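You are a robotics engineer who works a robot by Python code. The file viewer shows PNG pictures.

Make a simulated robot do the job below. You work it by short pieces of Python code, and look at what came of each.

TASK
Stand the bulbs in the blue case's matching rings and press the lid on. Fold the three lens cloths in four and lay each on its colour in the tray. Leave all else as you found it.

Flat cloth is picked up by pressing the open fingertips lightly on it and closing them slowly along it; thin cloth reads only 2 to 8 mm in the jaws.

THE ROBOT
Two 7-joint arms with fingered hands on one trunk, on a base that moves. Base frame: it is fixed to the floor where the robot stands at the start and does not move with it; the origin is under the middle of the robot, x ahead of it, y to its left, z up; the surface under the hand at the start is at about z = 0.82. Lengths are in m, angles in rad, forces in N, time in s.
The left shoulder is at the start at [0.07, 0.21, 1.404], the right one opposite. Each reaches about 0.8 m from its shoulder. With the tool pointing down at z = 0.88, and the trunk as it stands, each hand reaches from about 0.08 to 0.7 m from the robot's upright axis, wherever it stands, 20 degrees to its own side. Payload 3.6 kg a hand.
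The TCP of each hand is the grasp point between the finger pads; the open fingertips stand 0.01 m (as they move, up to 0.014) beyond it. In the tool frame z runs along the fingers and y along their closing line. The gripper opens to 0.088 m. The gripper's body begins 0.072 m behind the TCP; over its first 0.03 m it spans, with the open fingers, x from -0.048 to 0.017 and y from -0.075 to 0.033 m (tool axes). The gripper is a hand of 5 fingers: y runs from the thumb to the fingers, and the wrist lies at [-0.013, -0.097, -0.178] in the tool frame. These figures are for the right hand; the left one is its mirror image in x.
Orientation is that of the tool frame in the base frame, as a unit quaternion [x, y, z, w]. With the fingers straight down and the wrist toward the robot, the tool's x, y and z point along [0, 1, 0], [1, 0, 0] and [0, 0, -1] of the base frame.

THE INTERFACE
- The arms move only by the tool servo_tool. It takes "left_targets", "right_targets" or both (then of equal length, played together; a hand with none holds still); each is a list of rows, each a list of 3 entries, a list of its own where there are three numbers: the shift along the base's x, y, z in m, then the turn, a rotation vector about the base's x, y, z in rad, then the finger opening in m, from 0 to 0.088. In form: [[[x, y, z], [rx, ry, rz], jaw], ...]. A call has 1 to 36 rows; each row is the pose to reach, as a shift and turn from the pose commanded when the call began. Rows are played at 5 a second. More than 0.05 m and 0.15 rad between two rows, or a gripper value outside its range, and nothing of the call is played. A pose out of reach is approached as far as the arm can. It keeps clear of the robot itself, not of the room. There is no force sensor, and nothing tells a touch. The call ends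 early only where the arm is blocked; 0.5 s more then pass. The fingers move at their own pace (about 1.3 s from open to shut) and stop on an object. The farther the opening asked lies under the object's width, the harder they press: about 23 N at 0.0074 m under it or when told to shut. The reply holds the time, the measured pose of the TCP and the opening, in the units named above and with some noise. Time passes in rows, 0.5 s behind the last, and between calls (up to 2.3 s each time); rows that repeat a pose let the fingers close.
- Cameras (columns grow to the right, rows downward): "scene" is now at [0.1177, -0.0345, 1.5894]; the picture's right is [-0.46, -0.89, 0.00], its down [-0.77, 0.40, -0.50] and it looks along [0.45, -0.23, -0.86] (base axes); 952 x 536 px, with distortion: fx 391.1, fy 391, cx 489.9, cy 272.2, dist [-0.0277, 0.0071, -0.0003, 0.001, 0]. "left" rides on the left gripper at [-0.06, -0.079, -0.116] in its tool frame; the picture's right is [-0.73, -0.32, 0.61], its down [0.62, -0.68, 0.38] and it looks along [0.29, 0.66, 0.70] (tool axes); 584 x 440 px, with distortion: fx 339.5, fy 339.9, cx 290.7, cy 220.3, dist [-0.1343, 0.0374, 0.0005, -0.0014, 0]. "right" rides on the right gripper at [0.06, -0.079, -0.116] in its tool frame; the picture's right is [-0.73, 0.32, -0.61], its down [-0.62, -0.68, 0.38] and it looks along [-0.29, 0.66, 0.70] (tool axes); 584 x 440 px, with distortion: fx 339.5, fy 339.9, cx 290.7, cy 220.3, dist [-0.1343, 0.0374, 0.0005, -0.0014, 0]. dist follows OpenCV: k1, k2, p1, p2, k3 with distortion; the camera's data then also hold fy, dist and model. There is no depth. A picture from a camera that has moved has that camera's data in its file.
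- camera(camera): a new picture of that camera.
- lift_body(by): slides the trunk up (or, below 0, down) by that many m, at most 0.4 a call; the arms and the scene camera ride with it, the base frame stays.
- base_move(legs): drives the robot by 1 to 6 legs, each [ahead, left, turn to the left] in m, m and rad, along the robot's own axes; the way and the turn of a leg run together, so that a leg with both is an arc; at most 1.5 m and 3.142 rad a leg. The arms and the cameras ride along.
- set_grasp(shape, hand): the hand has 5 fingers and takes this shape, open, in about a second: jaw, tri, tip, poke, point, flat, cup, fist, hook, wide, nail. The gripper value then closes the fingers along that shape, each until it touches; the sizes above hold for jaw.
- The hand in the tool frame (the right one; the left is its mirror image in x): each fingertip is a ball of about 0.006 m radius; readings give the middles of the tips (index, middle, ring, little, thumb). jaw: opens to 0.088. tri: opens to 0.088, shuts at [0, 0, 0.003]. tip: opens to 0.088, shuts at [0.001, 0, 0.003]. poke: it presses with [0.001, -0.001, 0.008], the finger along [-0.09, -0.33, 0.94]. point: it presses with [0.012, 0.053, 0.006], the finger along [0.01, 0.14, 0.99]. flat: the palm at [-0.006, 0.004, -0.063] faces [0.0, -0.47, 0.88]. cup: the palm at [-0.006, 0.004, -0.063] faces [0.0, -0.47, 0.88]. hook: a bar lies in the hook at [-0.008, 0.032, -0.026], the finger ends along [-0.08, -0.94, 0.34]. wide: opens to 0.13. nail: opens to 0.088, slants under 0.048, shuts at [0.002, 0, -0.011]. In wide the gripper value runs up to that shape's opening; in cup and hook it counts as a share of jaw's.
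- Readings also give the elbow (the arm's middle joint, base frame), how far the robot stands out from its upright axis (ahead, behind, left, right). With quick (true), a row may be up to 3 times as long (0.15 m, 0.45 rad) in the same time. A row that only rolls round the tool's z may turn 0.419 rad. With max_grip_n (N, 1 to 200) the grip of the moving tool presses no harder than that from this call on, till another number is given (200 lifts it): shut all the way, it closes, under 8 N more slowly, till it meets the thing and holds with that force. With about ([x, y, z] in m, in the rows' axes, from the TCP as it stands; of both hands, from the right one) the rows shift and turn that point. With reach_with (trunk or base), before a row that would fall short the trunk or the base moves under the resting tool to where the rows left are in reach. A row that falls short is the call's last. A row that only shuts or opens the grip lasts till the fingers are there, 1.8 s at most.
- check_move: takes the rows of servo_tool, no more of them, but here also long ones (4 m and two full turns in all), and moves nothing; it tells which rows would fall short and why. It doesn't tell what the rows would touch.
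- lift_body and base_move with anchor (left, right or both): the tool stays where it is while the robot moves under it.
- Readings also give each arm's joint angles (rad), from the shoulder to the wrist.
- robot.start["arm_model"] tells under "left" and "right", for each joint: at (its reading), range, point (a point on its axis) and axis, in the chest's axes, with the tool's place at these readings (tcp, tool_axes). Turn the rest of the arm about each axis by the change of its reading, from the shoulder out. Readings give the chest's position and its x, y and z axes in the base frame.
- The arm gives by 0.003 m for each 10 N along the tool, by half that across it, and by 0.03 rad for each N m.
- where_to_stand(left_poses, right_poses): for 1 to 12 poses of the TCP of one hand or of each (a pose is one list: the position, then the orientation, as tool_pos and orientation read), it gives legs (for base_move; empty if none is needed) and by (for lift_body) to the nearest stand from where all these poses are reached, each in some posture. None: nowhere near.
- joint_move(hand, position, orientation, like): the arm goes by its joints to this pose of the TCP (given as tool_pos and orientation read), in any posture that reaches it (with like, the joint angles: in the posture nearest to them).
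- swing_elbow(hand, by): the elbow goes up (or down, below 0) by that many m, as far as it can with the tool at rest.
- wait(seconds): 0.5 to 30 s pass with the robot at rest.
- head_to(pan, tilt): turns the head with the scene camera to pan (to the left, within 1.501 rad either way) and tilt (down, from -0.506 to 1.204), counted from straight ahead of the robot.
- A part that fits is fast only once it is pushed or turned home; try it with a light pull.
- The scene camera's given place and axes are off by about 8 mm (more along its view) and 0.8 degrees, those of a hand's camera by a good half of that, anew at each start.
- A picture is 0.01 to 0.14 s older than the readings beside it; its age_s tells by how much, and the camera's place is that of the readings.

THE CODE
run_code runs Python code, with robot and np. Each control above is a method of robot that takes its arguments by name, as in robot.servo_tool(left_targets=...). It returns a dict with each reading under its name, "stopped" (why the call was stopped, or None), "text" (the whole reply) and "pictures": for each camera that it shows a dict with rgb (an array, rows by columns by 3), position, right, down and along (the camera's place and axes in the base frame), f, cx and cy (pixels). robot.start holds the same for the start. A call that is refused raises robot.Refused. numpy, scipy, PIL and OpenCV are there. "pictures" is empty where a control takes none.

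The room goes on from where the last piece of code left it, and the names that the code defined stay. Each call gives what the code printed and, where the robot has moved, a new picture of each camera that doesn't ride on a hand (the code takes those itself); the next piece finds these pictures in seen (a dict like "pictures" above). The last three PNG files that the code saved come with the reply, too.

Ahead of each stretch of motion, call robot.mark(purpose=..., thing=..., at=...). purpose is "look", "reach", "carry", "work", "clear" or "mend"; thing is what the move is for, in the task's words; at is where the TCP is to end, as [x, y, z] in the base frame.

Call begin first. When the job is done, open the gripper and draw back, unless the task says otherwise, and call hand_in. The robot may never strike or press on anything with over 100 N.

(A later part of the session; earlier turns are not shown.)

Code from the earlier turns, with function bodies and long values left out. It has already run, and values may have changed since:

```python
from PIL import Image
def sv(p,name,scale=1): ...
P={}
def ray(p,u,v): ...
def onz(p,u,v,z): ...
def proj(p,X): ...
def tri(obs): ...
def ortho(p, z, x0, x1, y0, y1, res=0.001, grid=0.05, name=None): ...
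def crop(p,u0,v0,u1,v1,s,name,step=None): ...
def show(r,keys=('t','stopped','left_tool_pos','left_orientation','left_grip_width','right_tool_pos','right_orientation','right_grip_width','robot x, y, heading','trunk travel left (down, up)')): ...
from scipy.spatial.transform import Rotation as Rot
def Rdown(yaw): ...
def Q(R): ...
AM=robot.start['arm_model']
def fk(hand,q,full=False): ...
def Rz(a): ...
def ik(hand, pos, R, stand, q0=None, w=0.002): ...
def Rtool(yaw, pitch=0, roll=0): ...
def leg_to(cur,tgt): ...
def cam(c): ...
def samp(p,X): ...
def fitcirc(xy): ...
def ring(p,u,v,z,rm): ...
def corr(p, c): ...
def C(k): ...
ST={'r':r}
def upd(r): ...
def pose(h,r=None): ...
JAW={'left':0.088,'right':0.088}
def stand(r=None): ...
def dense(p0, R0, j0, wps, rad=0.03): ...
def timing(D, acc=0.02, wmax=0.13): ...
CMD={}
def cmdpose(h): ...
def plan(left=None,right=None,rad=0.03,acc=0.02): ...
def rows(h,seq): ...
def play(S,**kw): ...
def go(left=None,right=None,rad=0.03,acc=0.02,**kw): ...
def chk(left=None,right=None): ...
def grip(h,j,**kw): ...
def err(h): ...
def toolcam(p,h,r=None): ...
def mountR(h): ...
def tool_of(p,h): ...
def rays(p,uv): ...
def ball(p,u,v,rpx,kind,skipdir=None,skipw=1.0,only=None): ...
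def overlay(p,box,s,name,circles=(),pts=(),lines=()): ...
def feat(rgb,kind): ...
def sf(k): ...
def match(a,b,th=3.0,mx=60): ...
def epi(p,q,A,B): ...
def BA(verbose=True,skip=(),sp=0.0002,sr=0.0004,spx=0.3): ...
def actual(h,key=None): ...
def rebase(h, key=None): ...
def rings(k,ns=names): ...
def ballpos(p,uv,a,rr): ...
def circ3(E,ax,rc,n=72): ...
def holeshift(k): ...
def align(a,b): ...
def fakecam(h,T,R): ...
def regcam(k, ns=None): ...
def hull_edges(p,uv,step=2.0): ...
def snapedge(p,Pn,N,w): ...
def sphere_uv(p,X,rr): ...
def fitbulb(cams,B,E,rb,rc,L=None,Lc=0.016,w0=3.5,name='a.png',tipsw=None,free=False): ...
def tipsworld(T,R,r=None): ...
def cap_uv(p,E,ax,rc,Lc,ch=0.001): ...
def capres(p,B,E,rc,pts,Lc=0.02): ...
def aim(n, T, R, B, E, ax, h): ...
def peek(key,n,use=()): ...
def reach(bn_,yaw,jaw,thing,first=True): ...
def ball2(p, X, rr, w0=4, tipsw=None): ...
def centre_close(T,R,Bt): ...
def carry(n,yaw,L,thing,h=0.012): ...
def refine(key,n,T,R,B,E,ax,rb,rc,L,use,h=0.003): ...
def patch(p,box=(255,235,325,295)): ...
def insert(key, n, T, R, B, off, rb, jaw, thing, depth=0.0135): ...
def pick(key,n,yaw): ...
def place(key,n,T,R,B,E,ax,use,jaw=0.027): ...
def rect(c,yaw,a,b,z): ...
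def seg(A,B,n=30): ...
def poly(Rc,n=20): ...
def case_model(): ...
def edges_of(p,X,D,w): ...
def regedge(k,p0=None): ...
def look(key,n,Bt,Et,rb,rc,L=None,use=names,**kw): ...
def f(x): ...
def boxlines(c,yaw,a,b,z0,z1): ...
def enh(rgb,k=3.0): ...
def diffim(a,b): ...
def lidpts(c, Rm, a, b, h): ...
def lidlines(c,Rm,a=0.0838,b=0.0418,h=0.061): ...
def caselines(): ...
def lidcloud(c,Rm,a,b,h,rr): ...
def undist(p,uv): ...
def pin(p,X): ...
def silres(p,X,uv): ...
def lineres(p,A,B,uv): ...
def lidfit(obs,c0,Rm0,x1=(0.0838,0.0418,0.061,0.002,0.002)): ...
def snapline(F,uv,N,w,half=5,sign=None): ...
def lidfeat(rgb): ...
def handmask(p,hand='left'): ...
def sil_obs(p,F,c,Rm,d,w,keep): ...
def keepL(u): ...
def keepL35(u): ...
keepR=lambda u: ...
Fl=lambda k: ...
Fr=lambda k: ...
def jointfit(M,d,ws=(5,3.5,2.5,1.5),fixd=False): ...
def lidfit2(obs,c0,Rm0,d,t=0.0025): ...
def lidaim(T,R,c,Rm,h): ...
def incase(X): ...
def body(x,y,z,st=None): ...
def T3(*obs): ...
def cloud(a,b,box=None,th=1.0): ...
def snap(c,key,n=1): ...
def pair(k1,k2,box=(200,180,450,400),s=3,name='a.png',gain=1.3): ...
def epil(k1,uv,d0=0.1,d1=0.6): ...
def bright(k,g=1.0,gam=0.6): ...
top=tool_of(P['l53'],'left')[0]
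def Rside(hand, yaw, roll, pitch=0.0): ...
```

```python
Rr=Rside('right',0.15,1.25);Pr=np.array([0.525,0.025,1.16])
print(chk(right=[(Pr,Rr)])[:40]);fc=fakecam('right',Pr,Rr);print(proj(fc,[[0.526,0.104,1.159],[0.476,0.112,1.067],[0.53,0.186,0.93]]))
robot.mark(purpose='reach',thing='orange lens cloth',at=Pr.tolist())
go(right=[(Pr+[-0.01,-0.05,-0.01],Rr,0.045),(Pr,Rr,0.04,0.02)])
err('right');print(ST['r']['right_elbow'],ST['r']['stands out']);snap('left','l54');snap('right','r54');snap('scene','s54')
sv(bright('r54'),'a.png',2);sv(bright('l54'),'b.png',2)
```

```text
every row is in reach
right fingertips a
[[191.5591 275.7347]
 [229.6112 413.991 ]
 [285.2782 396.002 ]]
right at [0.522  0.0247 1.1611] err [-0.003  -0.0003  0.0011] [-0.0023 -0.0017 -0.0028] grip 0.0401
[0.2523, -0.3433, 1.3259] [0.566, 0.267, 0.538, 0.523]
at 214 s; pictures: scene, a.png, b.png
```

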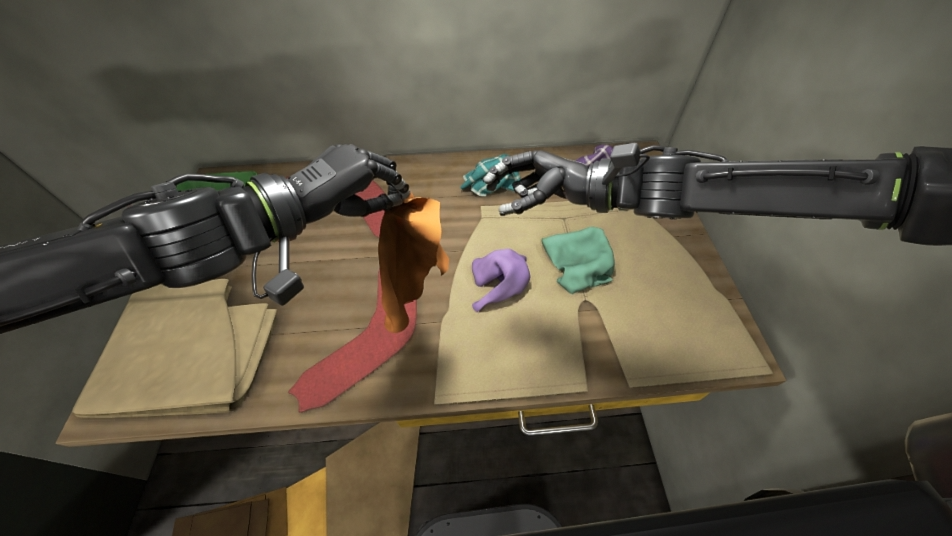

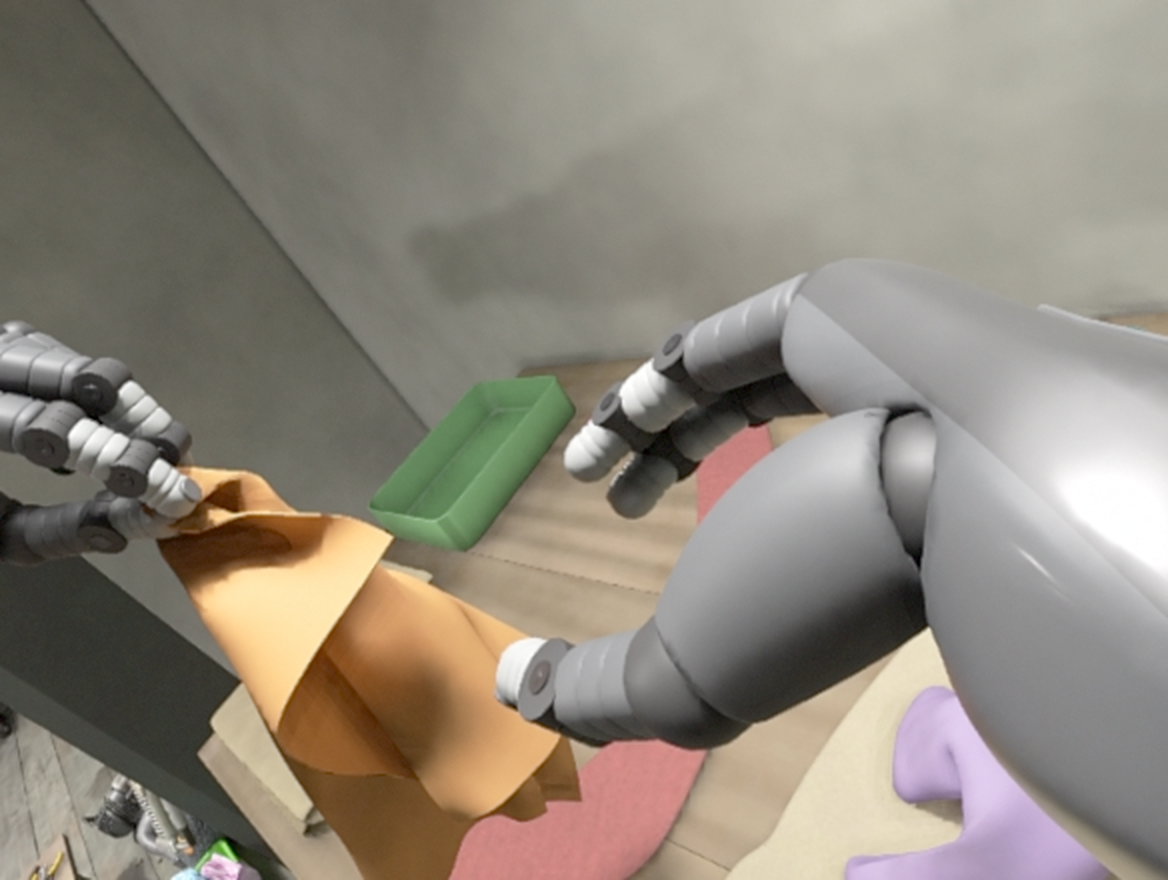

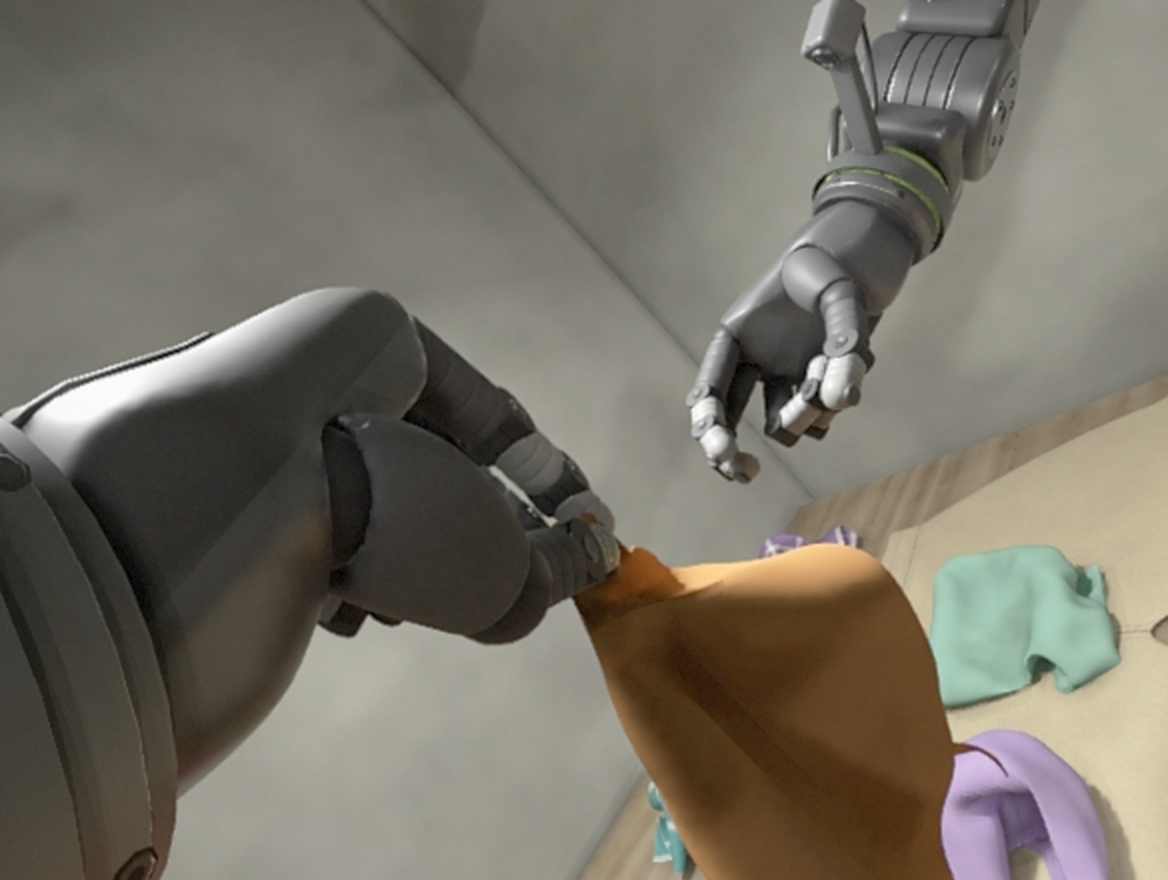

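```python
A,e=T3(('r53',301.5,84),('r54',196.3,268));print(A,e,proj(C('s54'),A),proj(C('l54'),A))
overlay(bright('r53'),(240,10,320,100),10,'a.png',lines=[epil('r54',uv,0.1,0.35) for uv in [(180,262),(165,257),(188,284),(178,301),(165,318)]])
crop(bright('r54'),70,220,220,380,6,'b.png')
```

```text
[0.5261 0.1045 1.1591] 0.6 [[437.0596 201.9024]] [[351.3681 284.6068]]
at 214 s; pictures: a.png, b.png
```

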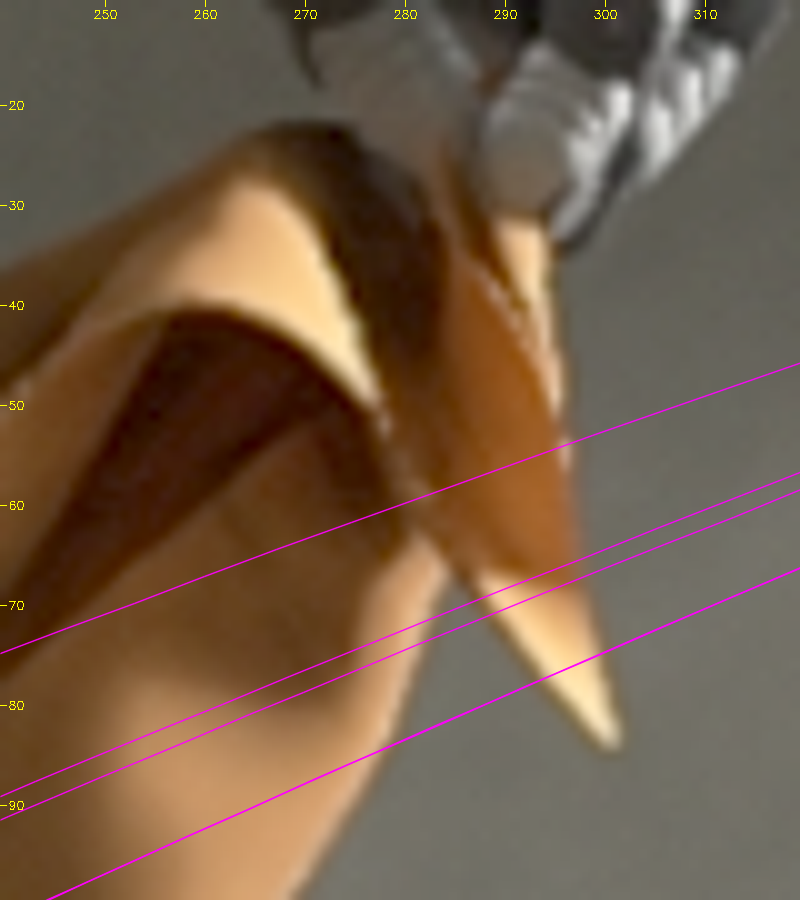

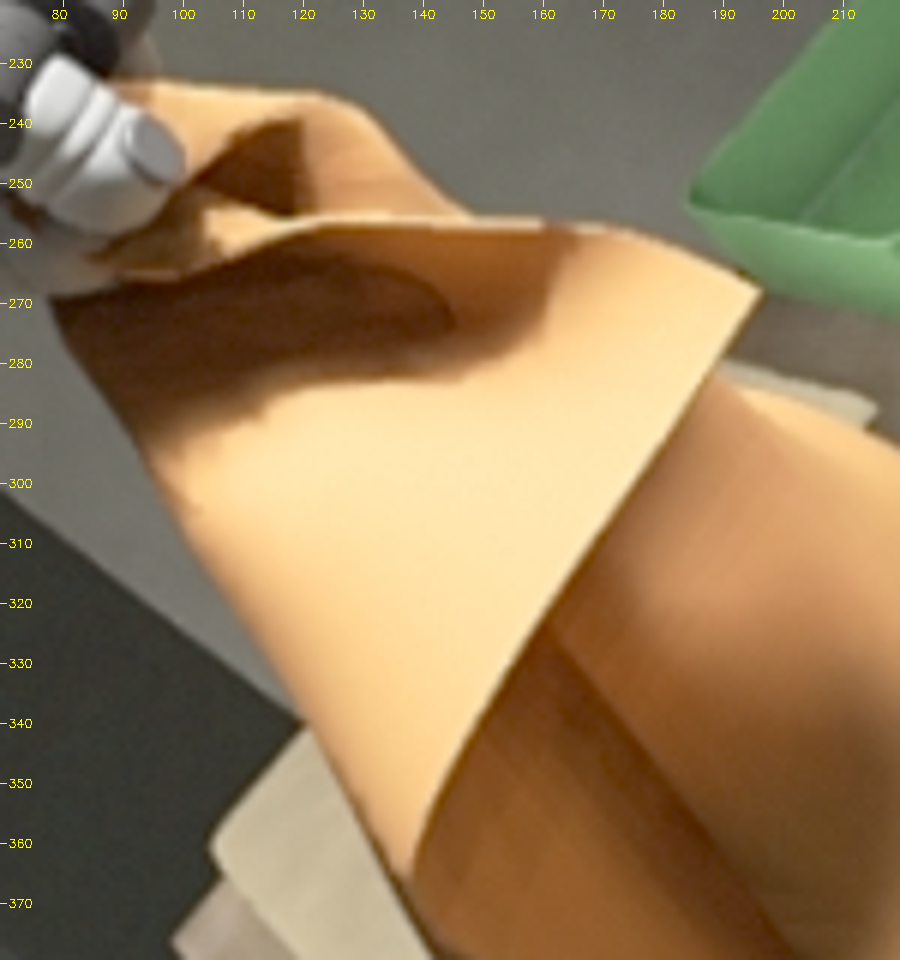

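```python
e1=[T3(('r54',*a),('r53',*b))[0] for a,b in [((180,262),(299.8,74.6)),((165,257),(297.3,65))]]
e2=[T3(('r54',*a),('r53',*b))[0] for a,b in [((188,284),(293,77.3)),((178,301),(288.3,69)),((165,318),(282,59))]]
print(np.array(e1)-A,np.array(e2)-A)
u1=e1[1]-A;u1/=np.linalg.norm(u1);u2=e2[1]-A;u2/=np.linalg.norm(u2);n=np.cross(u1,u2);n/=np.linalg.norm(n);bis=(u1+u2)/np.linalg.norm(u1+u2)
if n[2]<0:n=-n
print(u1,u2,np.degrees(np.arccos(u1@u2)),'n',n,'bis',bis)
def Ryz(y,z):
    y=np.array(y,float);y/=np.linalg.norm(y);z=np.array(z,float);z=z-y*(z@y);z/=np.linalg.norm(z);return np.stack([np.cross(y,z),y,z],1)
for yy in (n,n+np.array([0.5,0,0]),n+np.array([1.0,0,0])):
  for zz in (bis,[0,1,0],[0.3,1,-0.3]):
    Rg=Ryz(yy,zz);q,e,el=ik('right',A+0.014*bis,Rg,stand(),ST['r']['right_joint angles']);print(np.round(Rg[:,1],2),np.round(Rg[:,2],2),np.round(q,2),round(e,3),np.round(el,2),round(Rot.from_matrix(Rg@Rr.T).magnitude(),2))
```

```text
[[-0.0021  0.0076  0.0074]
 [-0.0047  0.0154  0.014 ]] [[-0.0099  0.0029 -0.0031]
 [-0.0213  0.0019 -0.004 ]
 [-0.0329  0.003  -0.0043]]
[-0.2203  0.7218  0.6561] [-0.9791  0.0873 -0.1839] 80.9056204723773 n [-0.1924 -0.6916  0.6962] bis [-0.7881  0.5316  0.3103]
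[-0.19 -0.69  0.7 ] [-0.79  0.53  0.31] [ 0.67  0.26 -0.88  1.3   0.    1.41  1.22] 0.177 [ 0.28 -0.16  1.1 ] 2.43
[-0.19 -0.69  0.7 ] [-0.18  0.72  0.67] [ 0.44  0.07 -0.6   1.2   0.    1.41  1.05] 0.081 [ 0.23 -0.1   1.06] 2.1
[-0.19 -0.69  0.7 ] [0.23 0.66 0.72] [ 0.32 -0.07 -0.47  1.16  0.    1.41  0.88] 0.033 [ 0.21 -0.06  1.04] 1.97
[ 0.3  -0.67  0.68] [-0.73  0.3   0.62] [ 0.37 -0.14 -0.45  1.18  0.    1.41  1.94] 0.14 [ 0.22 -0.04  1.05] 2.2
[ 0.3  -0.67  0.68] [0.27 0.74 0.62] [ 0.31  0.05 -0.65  1.25  0.26  1.21  1.09] 0.0 [ 0.2  -0.09  1.04] 1.53
[ 0.3  -0.67  0.68] [0.71 0.63 0.31] [ 0.16  0.2  -0.8   1.73  0.9   0.8   0.17] 0.0 [ 0.15 -0.13  1.03] 1.38
[ 0.64 -0.54  0.55] [-0.5   0.25  0.83] [ 0.32 -0.25 -0.37  1.07  0.    1.41  2.15] 0.075 [ 0.21 -0.01  1.05] 1.95
[ 0.64 -0.54  0.55] [0.41 0.84 0.36] [ 0.26  0.35 -0.84  1.73  0.84  0.66  0.76] 0.0 [ 0.17 -0.18  1.04] 1.1
[ 0.64 -0.54  0.55] [ 0.66  0.75 -0.02] [-0.1  -0.01 -0.44  2.05 -0.59 -0.09  1.59] 0.0 [ 0.08 -0.07  1.02] 0.99
at 214 s; pictures: none, as the robot has not moved
```

```python
Rg=Ryz([0.55,0.58,-0.6],[-0.45,0.8,0.36]);G=A+0.015*bis-Rg@[0,0,0.002]
q,e,el=ik('right',G,Rg,stand(),ST['r']['right_joint angles']);print(Rg.T,q,e,el)
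print(chk(right=[(G-0.045*Rg[:,2],Rg),(G,Rg)])[:200])
assert e<0.002
CMD['right']=tool_of(P['r54'],'right')
robot.mark(purpose='reach',thing='orange lens cloth',at=G.tolist())
go(right=[(G-0.05*Rg[:,2],Rg,0.034,0.03),(G,Rg,0.034,0.012)],rad=0.015)
err('right');T,R=actual('right','r55');snap('left','l55');snap('scene','s55');print(T-G,ST['r']['right_elbow'])
crop(bright('r55'),150,150,400,400,3,'a.png');a=np.array(Image.open('a.png'));crop(bright('l55'),230,150,480,400,3,'a.png');Image.fromarray(np.hstack([a,np.array(Image.open('a.png'))])).save('a.png')
```

```text
[[ 0.699   0.0731  0.7114]
 [ 0.5503  0.5803 -0.6003]
 [-0.4567  0.8111  0.3654]] [ 1.7375  0.3997 -2.4925  1.4479  0.8637  1.0513  3.002 ] 8.12384965677385e-05 [ 0.3609 -0.2107  1.3503]
every row is in reach
right fingertips at the last pose, as now bent (base frame): [[0.531, 0.129, 1.155], [0.521, 0.127, 1.145], [0.516, 0.068, 1.136], [0.511, 0.062, 1.127], [0.496, 0.097, 1.181]]
right at [0.5339 0.0683 1.1468] err [ 0.0187 -0.0426 -0.0162] [-0.0042 -0.0346 -0.0112] grip 0.0343
[ 0.0192 -0.0417 -0.0151] [0.3578, -0.218, 1.3397]
at 218 s; pictures: scene, a.png
```

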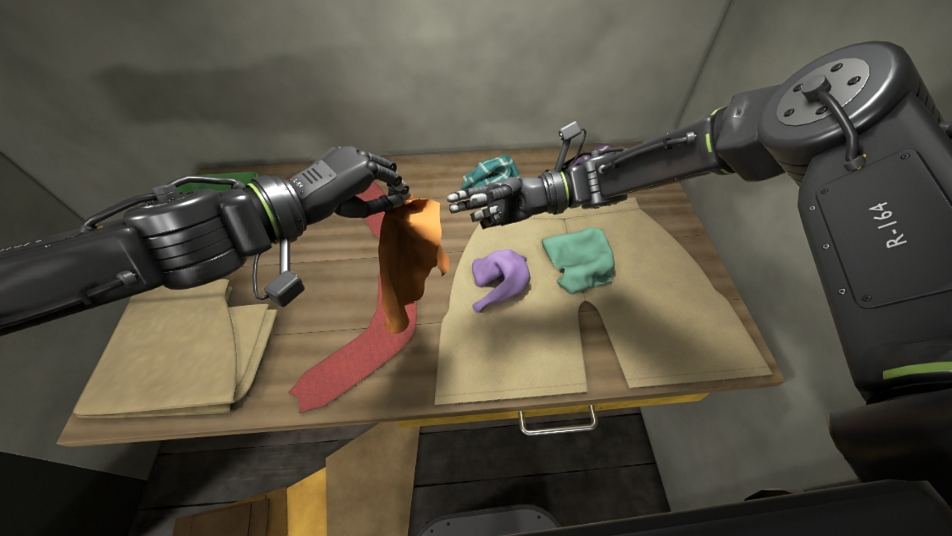

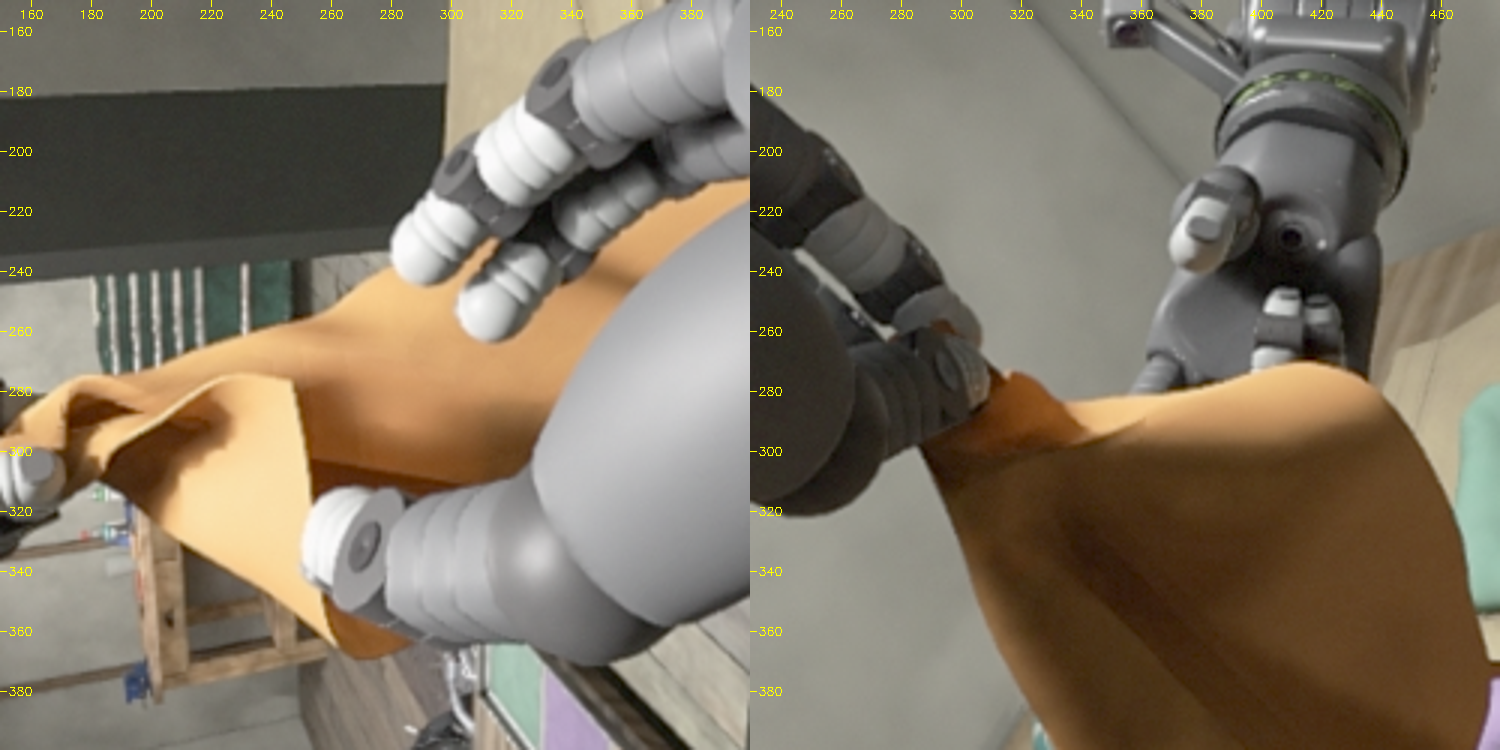

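```python
print(ST['r']['text'])
CMD['right']=(T,R)
for Rt_ in (R,Ryz([0.66,0.52,-0.54],[-0.36,0.85,0.36]),Ryz([0.7,0.45,-0.55],[-0.3,0.9,0.3])):
    print(ik('right',G,Rt_,stand(),ST['r']['right_joint angles']),chk(right=[(G-0.03*Rt_[:,2],Rt_),(G,Rt_)])[:150])
```

```text
t: 217.7
left_tool_pos: [0.499, 0.1505, 1.1986]
left_orientation: [0.903, 0.259, 0.098, 0.328]
left_grip_width: 0.0027
left_shape: tri
left_fingertips: [[-0.0012, 0.0094, 0.0045], [0.0098, 0.0006, -0.0002], [0.0211, -0.0044, -0.0555], [0.0312, -0.0044, -0.0599], [-0.0018, 0.0017, -0.0003]]
left_joint angles: [1.461, 1.133, -1.646, 2.29, 0.351, -0.265, 1.098]
left_elbow: [0.2855, 0.5814, 1.3082]
right_tool_pos: [0.5339, 0.0683, 1.1468]
right_orientation: [-0.435, -0.371, -0.158, 0.805]
right_grip_width: 0.0343
right_shape: tri
right_fingertips: [[0.0075, 0.0228, 0.0038], [-0.0072, 0.0227, 0.0027], [-0.0205, -0.0054, -0.0457], [-0.0312, -0.007, -0.0517], [-0.0001, -0.0243, 0.0028]]
right_joint angles: [1.702, 0.4, -2.557, 1.302, 0.855, 1.175, 3.002]
right_elbow: [0.3578, -0.218, 1.3397]
right hand out of reach, approached as far as the arm can: row 14 (row 14: joint 3, 7 at its end (1 is at the shoulder); short by 0.006 m and 0.035 rad)
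right joints allow a turn about the tool's z of: [0.0, -1.222]
trunk travel left (down, up): [-0.86, 0.08]
robot x, y, heading: [0.0269, 0.1294, -0.08]
stands out: [0.601, 0.267, 0.539, 0.389]
chest position: [0.0272, 0.1246, 1.3261]
chest axes: [[0.9969, -0.078, -0.0031], [0.078, 0.997, -0.0004], [0.0031, 0.0002, 1.0]]
head pan, tilt: [-0.099, 0.948]
(array([ 1.7016,  0.4423, -2.4192,  1.4554,  0.7953,  0.9981,  3.002 ]), np.float64(6.358659863789545e-05), array([ 0.3567, -0.2211,  1.3428])) every row is in reach
right fingertips at the last pose, as now bent (base frame): [[0.532, 0.126, 1.155], [0.522, 0.125, 1.145], [0.519, 0.068, 1.135
(array([ 1.5792,  0.5807, -2.2093,  1.5579,  0.7288,  0.8068,  2.9435]), np.float64(3.5923708912283424e-05), array([ 0.3376, -0.2546,  1.3121])) every row is in reach
right fingertips at the last pose, as now bent (base frame): [[0.534, 0.124, 1.156], [0.525, 0.125, 1.146], [0.515, 0.069, 1.133
(array([ 1.6097,  0.6143, -2.2152,  1.6354,  0.7801,  0.6979,  2.8723]), np.float64(3.6056723420946365e-05), array([ 0.332 , -0.2632,  1.32  ])) every row is in reach
right fingertips at the last pose, as now bent (base frame): [[0.535, 0.123, 1.156], [0.526, 0.124, 1.145], [0.512, 0.067, 1.135
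at 218 s; pictures: scene
```

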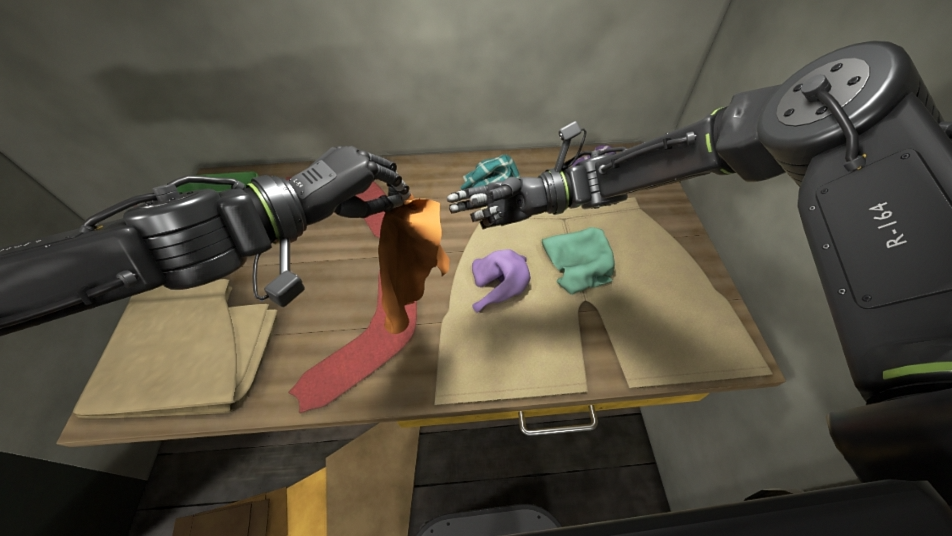

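```python
def play(S,**kw):
    n=len(next(iter(S.values())))
    for a in range(0,n,36):
        r=upd(robot.servo_tool(**{h+'_targets':rows(h,s[a:a+36]) for h,s in S.items()},**kw))
        for h,s in S.items():
            e=s[a:a+36][-1];CMD[h]=(e[0].copy(),e[1].copy());JAW[h]=e[2]
        short=[l for l in r['text'].split('\n') if 'out of reach' in l or 'short' in l or 'blocked' in l]
        if r['stopped'] or short:
            for h in S: CMD.pop(h,None)
            raise RuntimeError('STOPPED %s %s'%(r['stopped'],short))
    return r
def fullchk(S):
    n=len(next(iter(S.values())));st=max(1,int(np.ceil(n/34)))
    t=robot.check_move(**{h+'_targets':rows(h,s[st-1::st]+[s[-1]]) for h,s in S.items()})['text']
    return t.split('\n')[0] if t.startswith('every row') else t
Rg=Ryz([0.68,0.49,-0.55],[-0.33,0.87,0.33]);G=A+0.015*bis-Rg@[0,0,0.002]
go(right=[(G-0.028*Rg[:,2],Rg,0.034,0.02),(G,Rg,0.034,0.01)],rad=0.01)
err('right');T,R=actual('right','r56');print(T-G)
play({'right':[(G,Rg,j) for j in (0.024,0.014,0.005,0.0,0.0)]},max_grip_n=200)
err('right');T,R=actual('right','r57');print(ST['r']['right_fingertips'])
pair('r56','r57',(150,150,400,400),gain=1.0)
```

```text
right at [0.5153 0.1111 1.1625] err [ 0.0003  0.0004 -0.0006] [-0.0062 -0.0004  0.    ] grip 0.0343
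[ 0.0001  0.0012 -0.0009]
right at [0.5153 0.1111 1.1624] err [ 0.0003  0.0004 -0.0007] [-0.0062 -0.0004  0.    ] grip 0.0
[[0.0086, 0.0016, 0.0031], [-0.0069, 0.0037, 0.0056], [-0.0205, -0.0054, -0.0457], [-0.0312, -0.007, -0.0517], [-0.0008, -0.0056, 0.0031]]
at 223 s; pictures: scene, a.png
```

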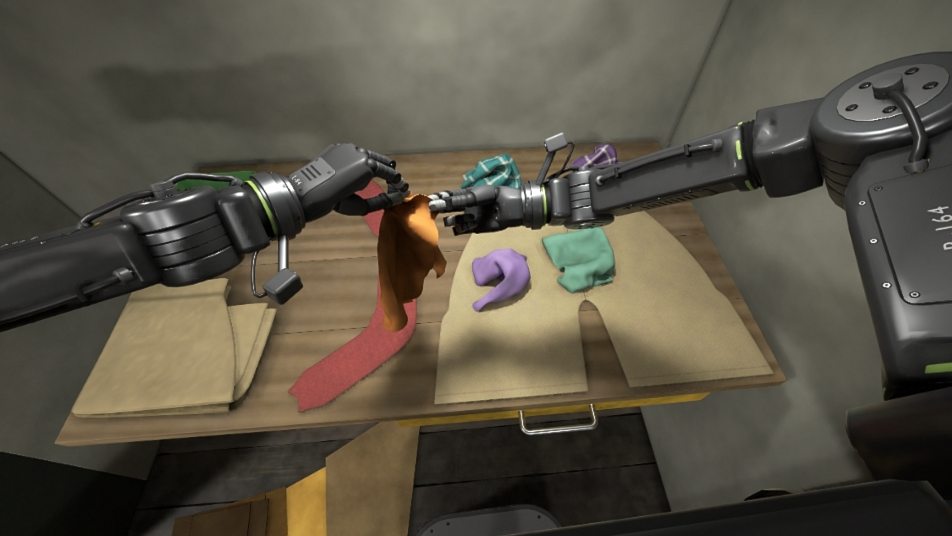

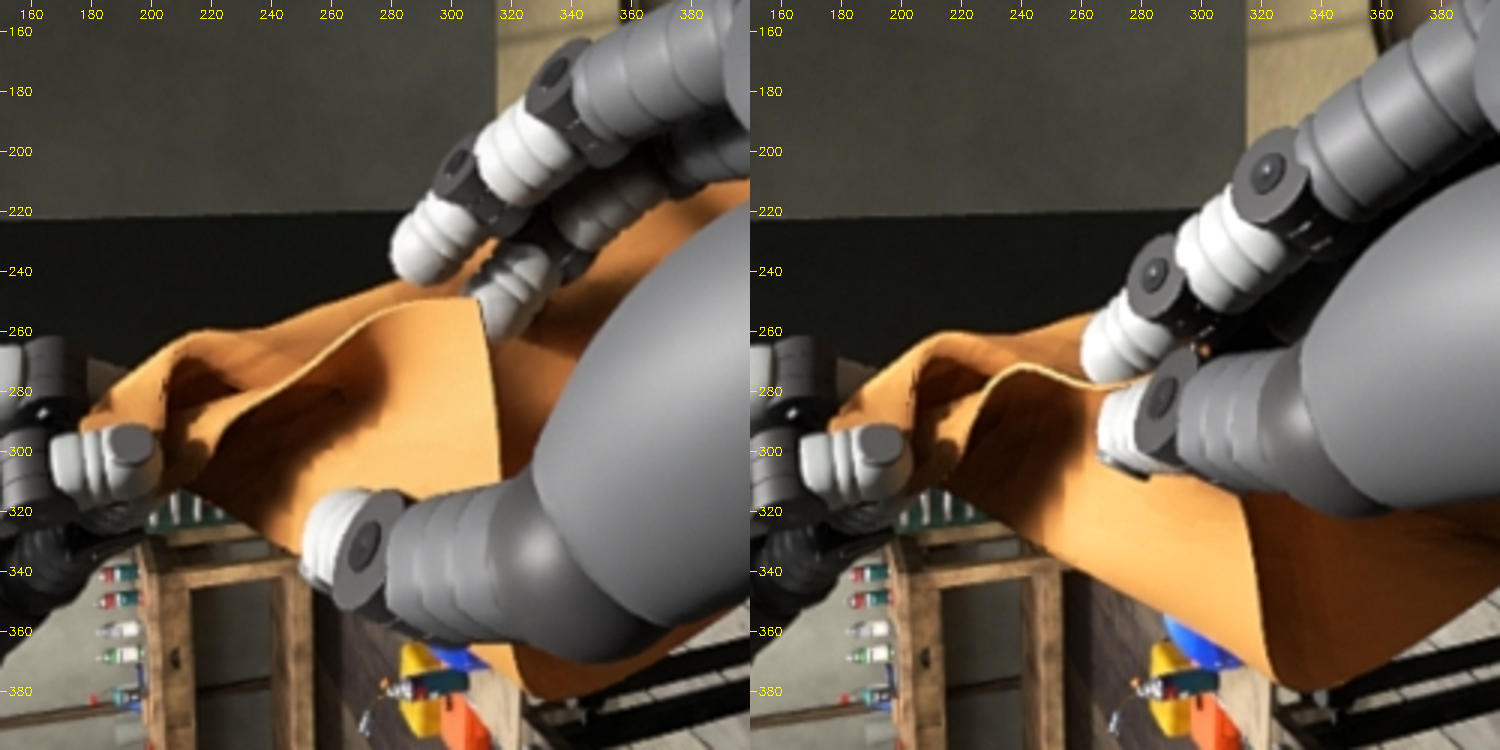

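```python
for c,k in (('scene','s58'),('left','l58'),('right','r58')):
    snap(c,k)
sv(P['s58'],'a.png',1.6);sv(P['l58'],'b.png',1.6);sv(P['r58'],'c.png',1.6)
show(ST['r'])
print(ST['r'].keys())
```

```text
{'t': 222.7, 'stopped': None, 'left_tool_pos': [0.499, 0.1505, 1.1986], 'left_orientation': [0.903, 0.259, 0.098, 0.328], 'left_grip_width': 0.0027, 'right_tool_pos': [0.5153, 0.1111, 1.1624], 'right_orientation': [-0.453, -0.353, -0.228, 0.786], 'right_grip_width': 0.0, 'robot x, y, heading': [0.0269, 0.1294, -0.08], 'trunk travel left (down, up)': [-0.86, 0.08]}
dict_keys(['stopped', 'text', 't', 'left_tool_pos', 'left_orientation', 'left_grip_width', 'left_shape', 'left_fingertips', 'left_joint angles', 'left_elbow', 'right_tool_pos', 'right_orientation', 'right_grip_width', 'right_shape', 'right_fingertips', 'right_joint angles', 'right_elbow', "right joints allow a turn about the tool's z of", 'trunk travel left (down, up)', 'robot x, y, heading', 'stands out', 'chest position', 'chest axes', 'head pan, tilt', 'pictures'])
at 223 s; pictures: a.png, b.png, c.png
```

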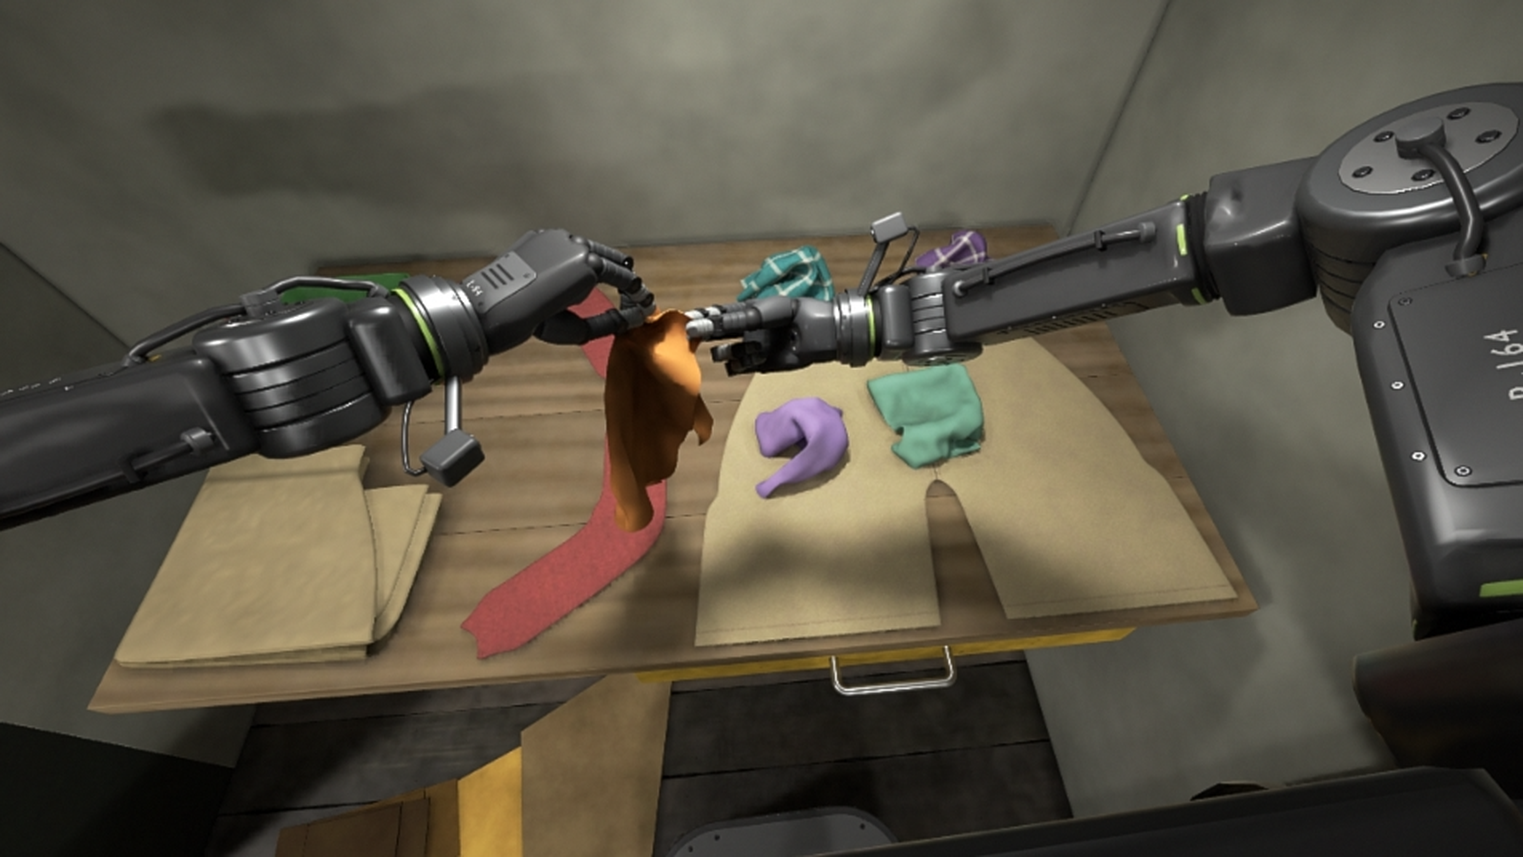

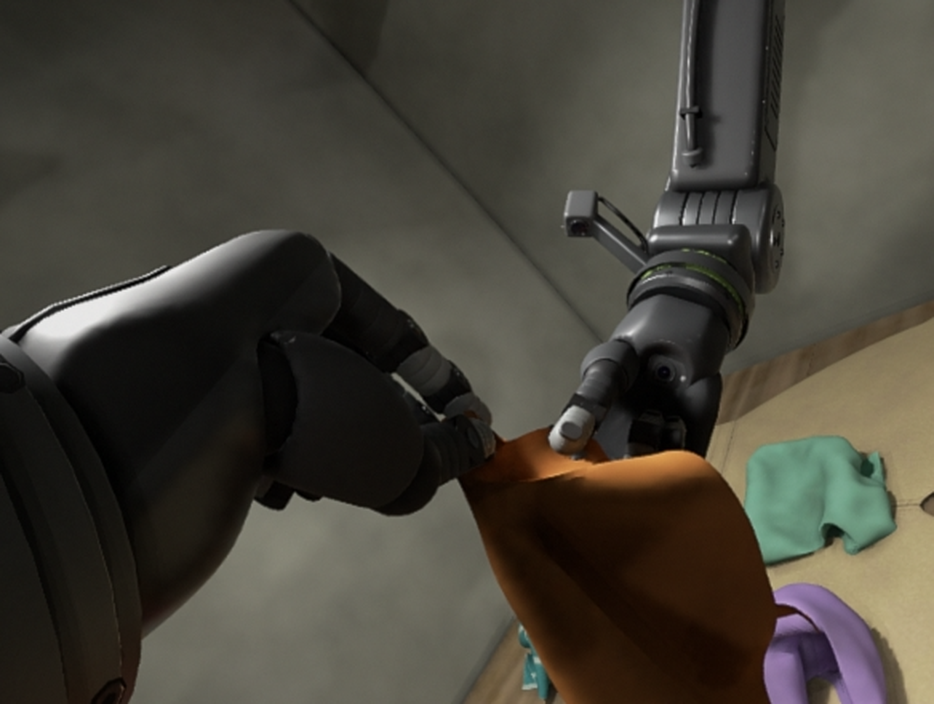

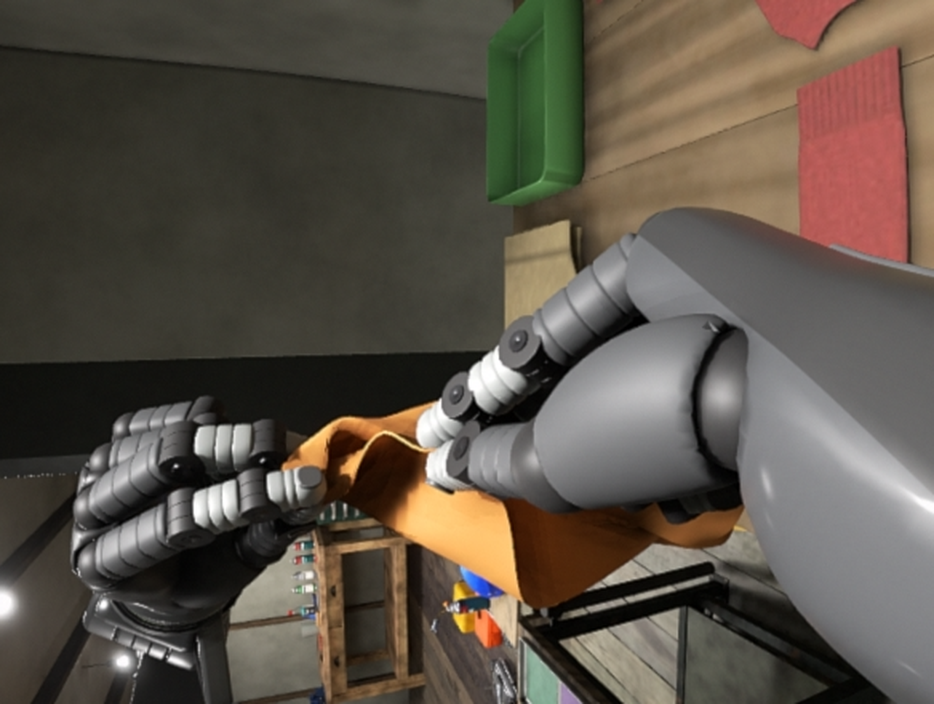

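```python
pL,RL=cmdpose('left');pR,RR_=cmdpose('right')
print(pL,pR,ST['r']['left_joint angles'],ST['r']['right_joint angles'])
print(np.array(AM['right']['range']).round(2).tolist())
Rh=Rside('right',0.0,0.9)
Rw=Rside('left',-0.1,1.1)
JAW['left']=0.035
S=plan(left=[(pL-0.05*RL[:,2],RL,0.04,0.03),((0.48,0.30,1.08),Rw,0.05)],right=[(pR+[0,-0.005,0],RR_,0.0,0.03),((0.51,0.09,1.24),Rh,0.0,0.03)])
JAW['left']=0.0
print(len(S['left']),fullchk(S))
for h,p,R in (('left',(0.48,0.30,1.08),Rw),('right',(0.51,0.09,1.24),Rh)):
    q,e,el=ik(h,p,R,stand(),ST['r'][h+'_joint angles']);print(h,q.round(2),e,el.round(2))
```

```text
[0.5  0.15 1.2 ] [0.515  0.1107 1.1631] [1.48, 1.133, -1.655, 2.292, 0.367, -0.265, 1.094] [1.689, 0.536, -2.342, 1.604, 0.904, 0.806, 2.829]
[[-1.15, 2.97], [-0.4, 2.57], [-2.57, 2.57], [0.03, 2.51], [-2.86, 2.86], [-1.41, 1.41], [-3.0, 3.0]]
18 every row is in reach
left [ 1.14  1.45 -1.71  2.05  0.11  0.21  2.31] 4.057085181733589e-05 [0.2  0.63 1.29]
right [ 1.39  0.85 -1.3   2.16  1.05 -0.8   1.69] 1.2631291039970867e-05 [ 0.28 -0.31  1.29]
at 223 s; pictures: scene
```

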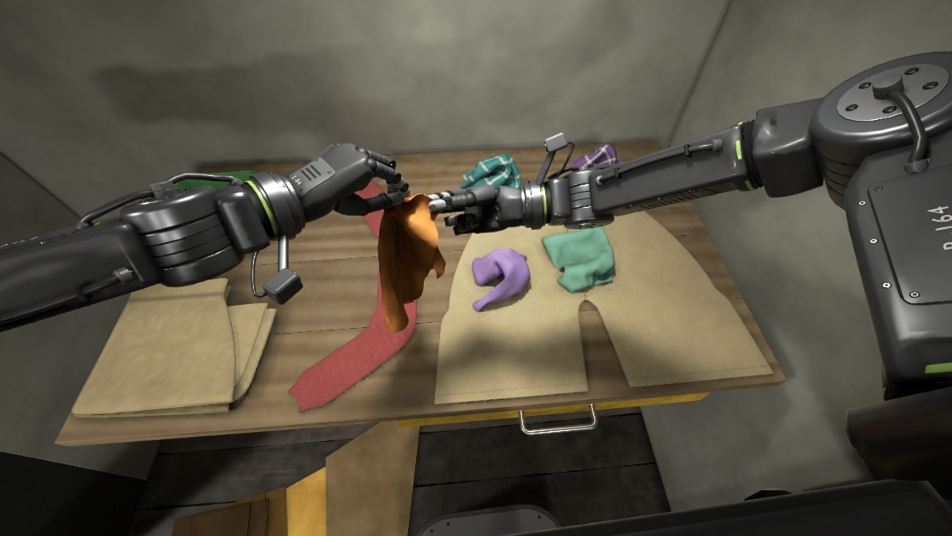

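```python
p=C('s58')
for uv in [(144,481),(0,450),(160,440),(650,410),(670,510)]:
    print(uv,onz(p,*uv,0).round(2))
for uv in [(57,443),(785,380),(200,168),(660,140)]:
    print(uv,onz(p,*uv,0.82).round(2))
print(ST['r']['stands out'],ST['r']['left_elbow'])
print([k for k in P if k.startswith('s')])
```

```text
(144, 481) [ 0.56  1.27 -0.  ]
(0, 450) [0.77 1.83 0.  ]
(160, 440) [0.7  1.25 0.  ]
(650, 410) [ 0.46 -0.57  0.  ]
(670, 510) [ 0.14 -0.5   0.  ]
(57, 443) [0.43 0.81 0.82]
(785, 380) [ 0.3  -0.47  0.82]
(200, 168) [1.14 0.73 0.82]
(660, 140) [ 1.01 -0.56  0.82]
[0.553, 0.267, 0.539, 0.427] [0.2827, 0.5836, 1.3042]
['s0', 's1', 's2', 's3', 's4', 's5', 's6', 's7', 's11', 's35', 's38', 's39', 's44', 's45', 's46', 's49', 's52', 's53', 's54', 's55', 's58']
at 223 s; pictures: none, as the robot has not moved
```

```python
robot.mark(purpose='work',thing='orange lens cloth',at=[0.51,0.09,1.24])
grip('left',0.035)
r=go(left=[(pL-0.05*RL[:,2],RL,0.04,0.03),((0.48,0.30,1.08),Rw,0.05)],right=[(pR+[0,-0.005,0],RR_,0.0,0.03),((0.51,0.09,1.24),Rh,0.0,0.03)])
show(r)
for c,k in (('scene','s59'),('left','l59'),('right','r59')): snap(c,k)
sv(P['l59'],'b.png',1.6);sv(P['r59'],'c.png',1.6)
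```

```text
{'t': 229.5, 'stopped': None, 'left_tool_pos': [0.4787, 0.2987, 1.0796], 'left_orientation': [0.634, 0.569, -0.387, 0.353], 'left_grip_width': 0.0485, 'right_tool_pos': [0.5096, 0.0899, 1.2385], 'right_orientation': [0.637, 0.637, 0.306, -0.307], 'right_grip_width': 0.0, 'robot x, y, heading': [0.0269, 0.1294, -0.08], 'trunk travel left (down, up)': [-0.86, 0.08]}
at 230 s; pictures: scene, b.png, c.png
```

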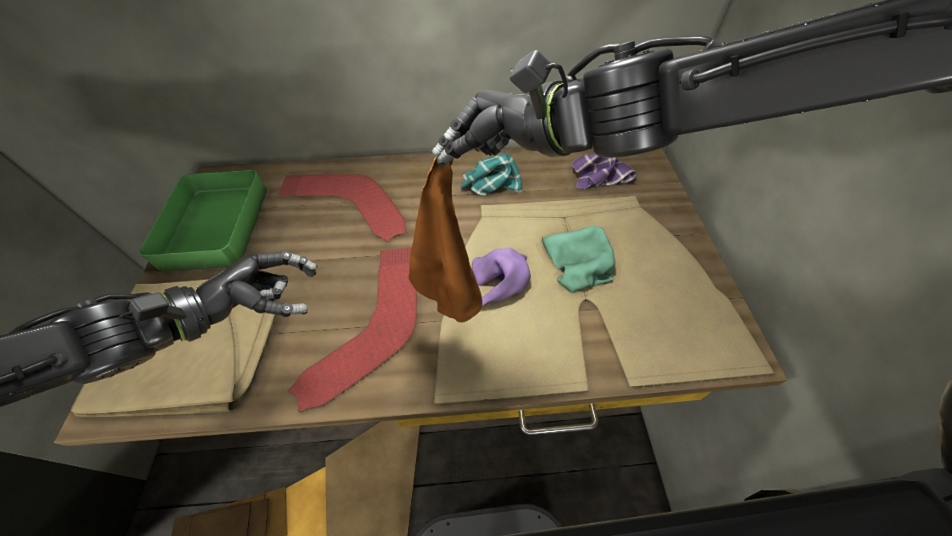

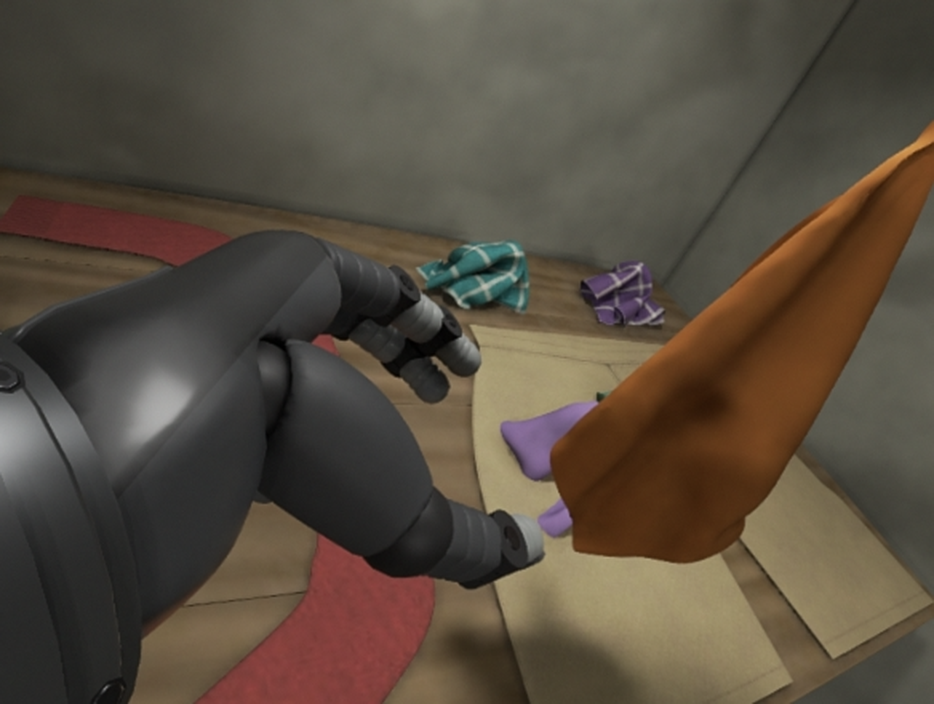

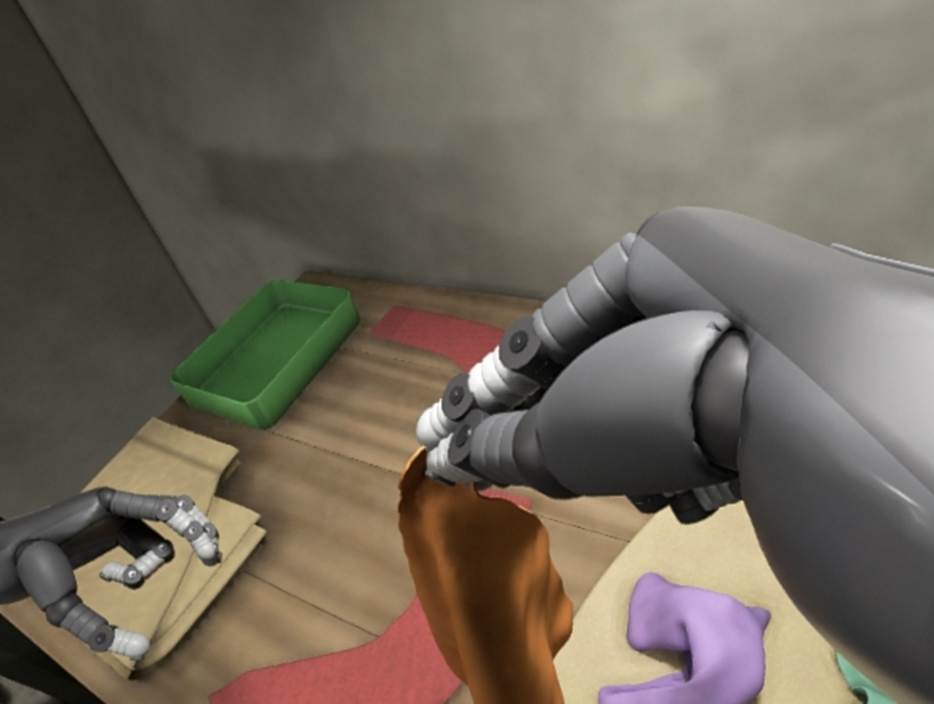

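```python
def gam(rgb,g=0.6,k=1.0): return np.clip(255*k*(rgb/255.)**g,0,255).astype(np.uint8)
crop(gam(P['s59']['rgb']),380,140,520,340,5,'a.png')
crop(gam(P['l59']['rgb']),320,60,584,380,3,'b.png')
crop(gam(P['r59']['rgb']),220,250,400,440,5,'c.png')
```

```text
at 230 s; pictures: a.png, b.png, c.png
```

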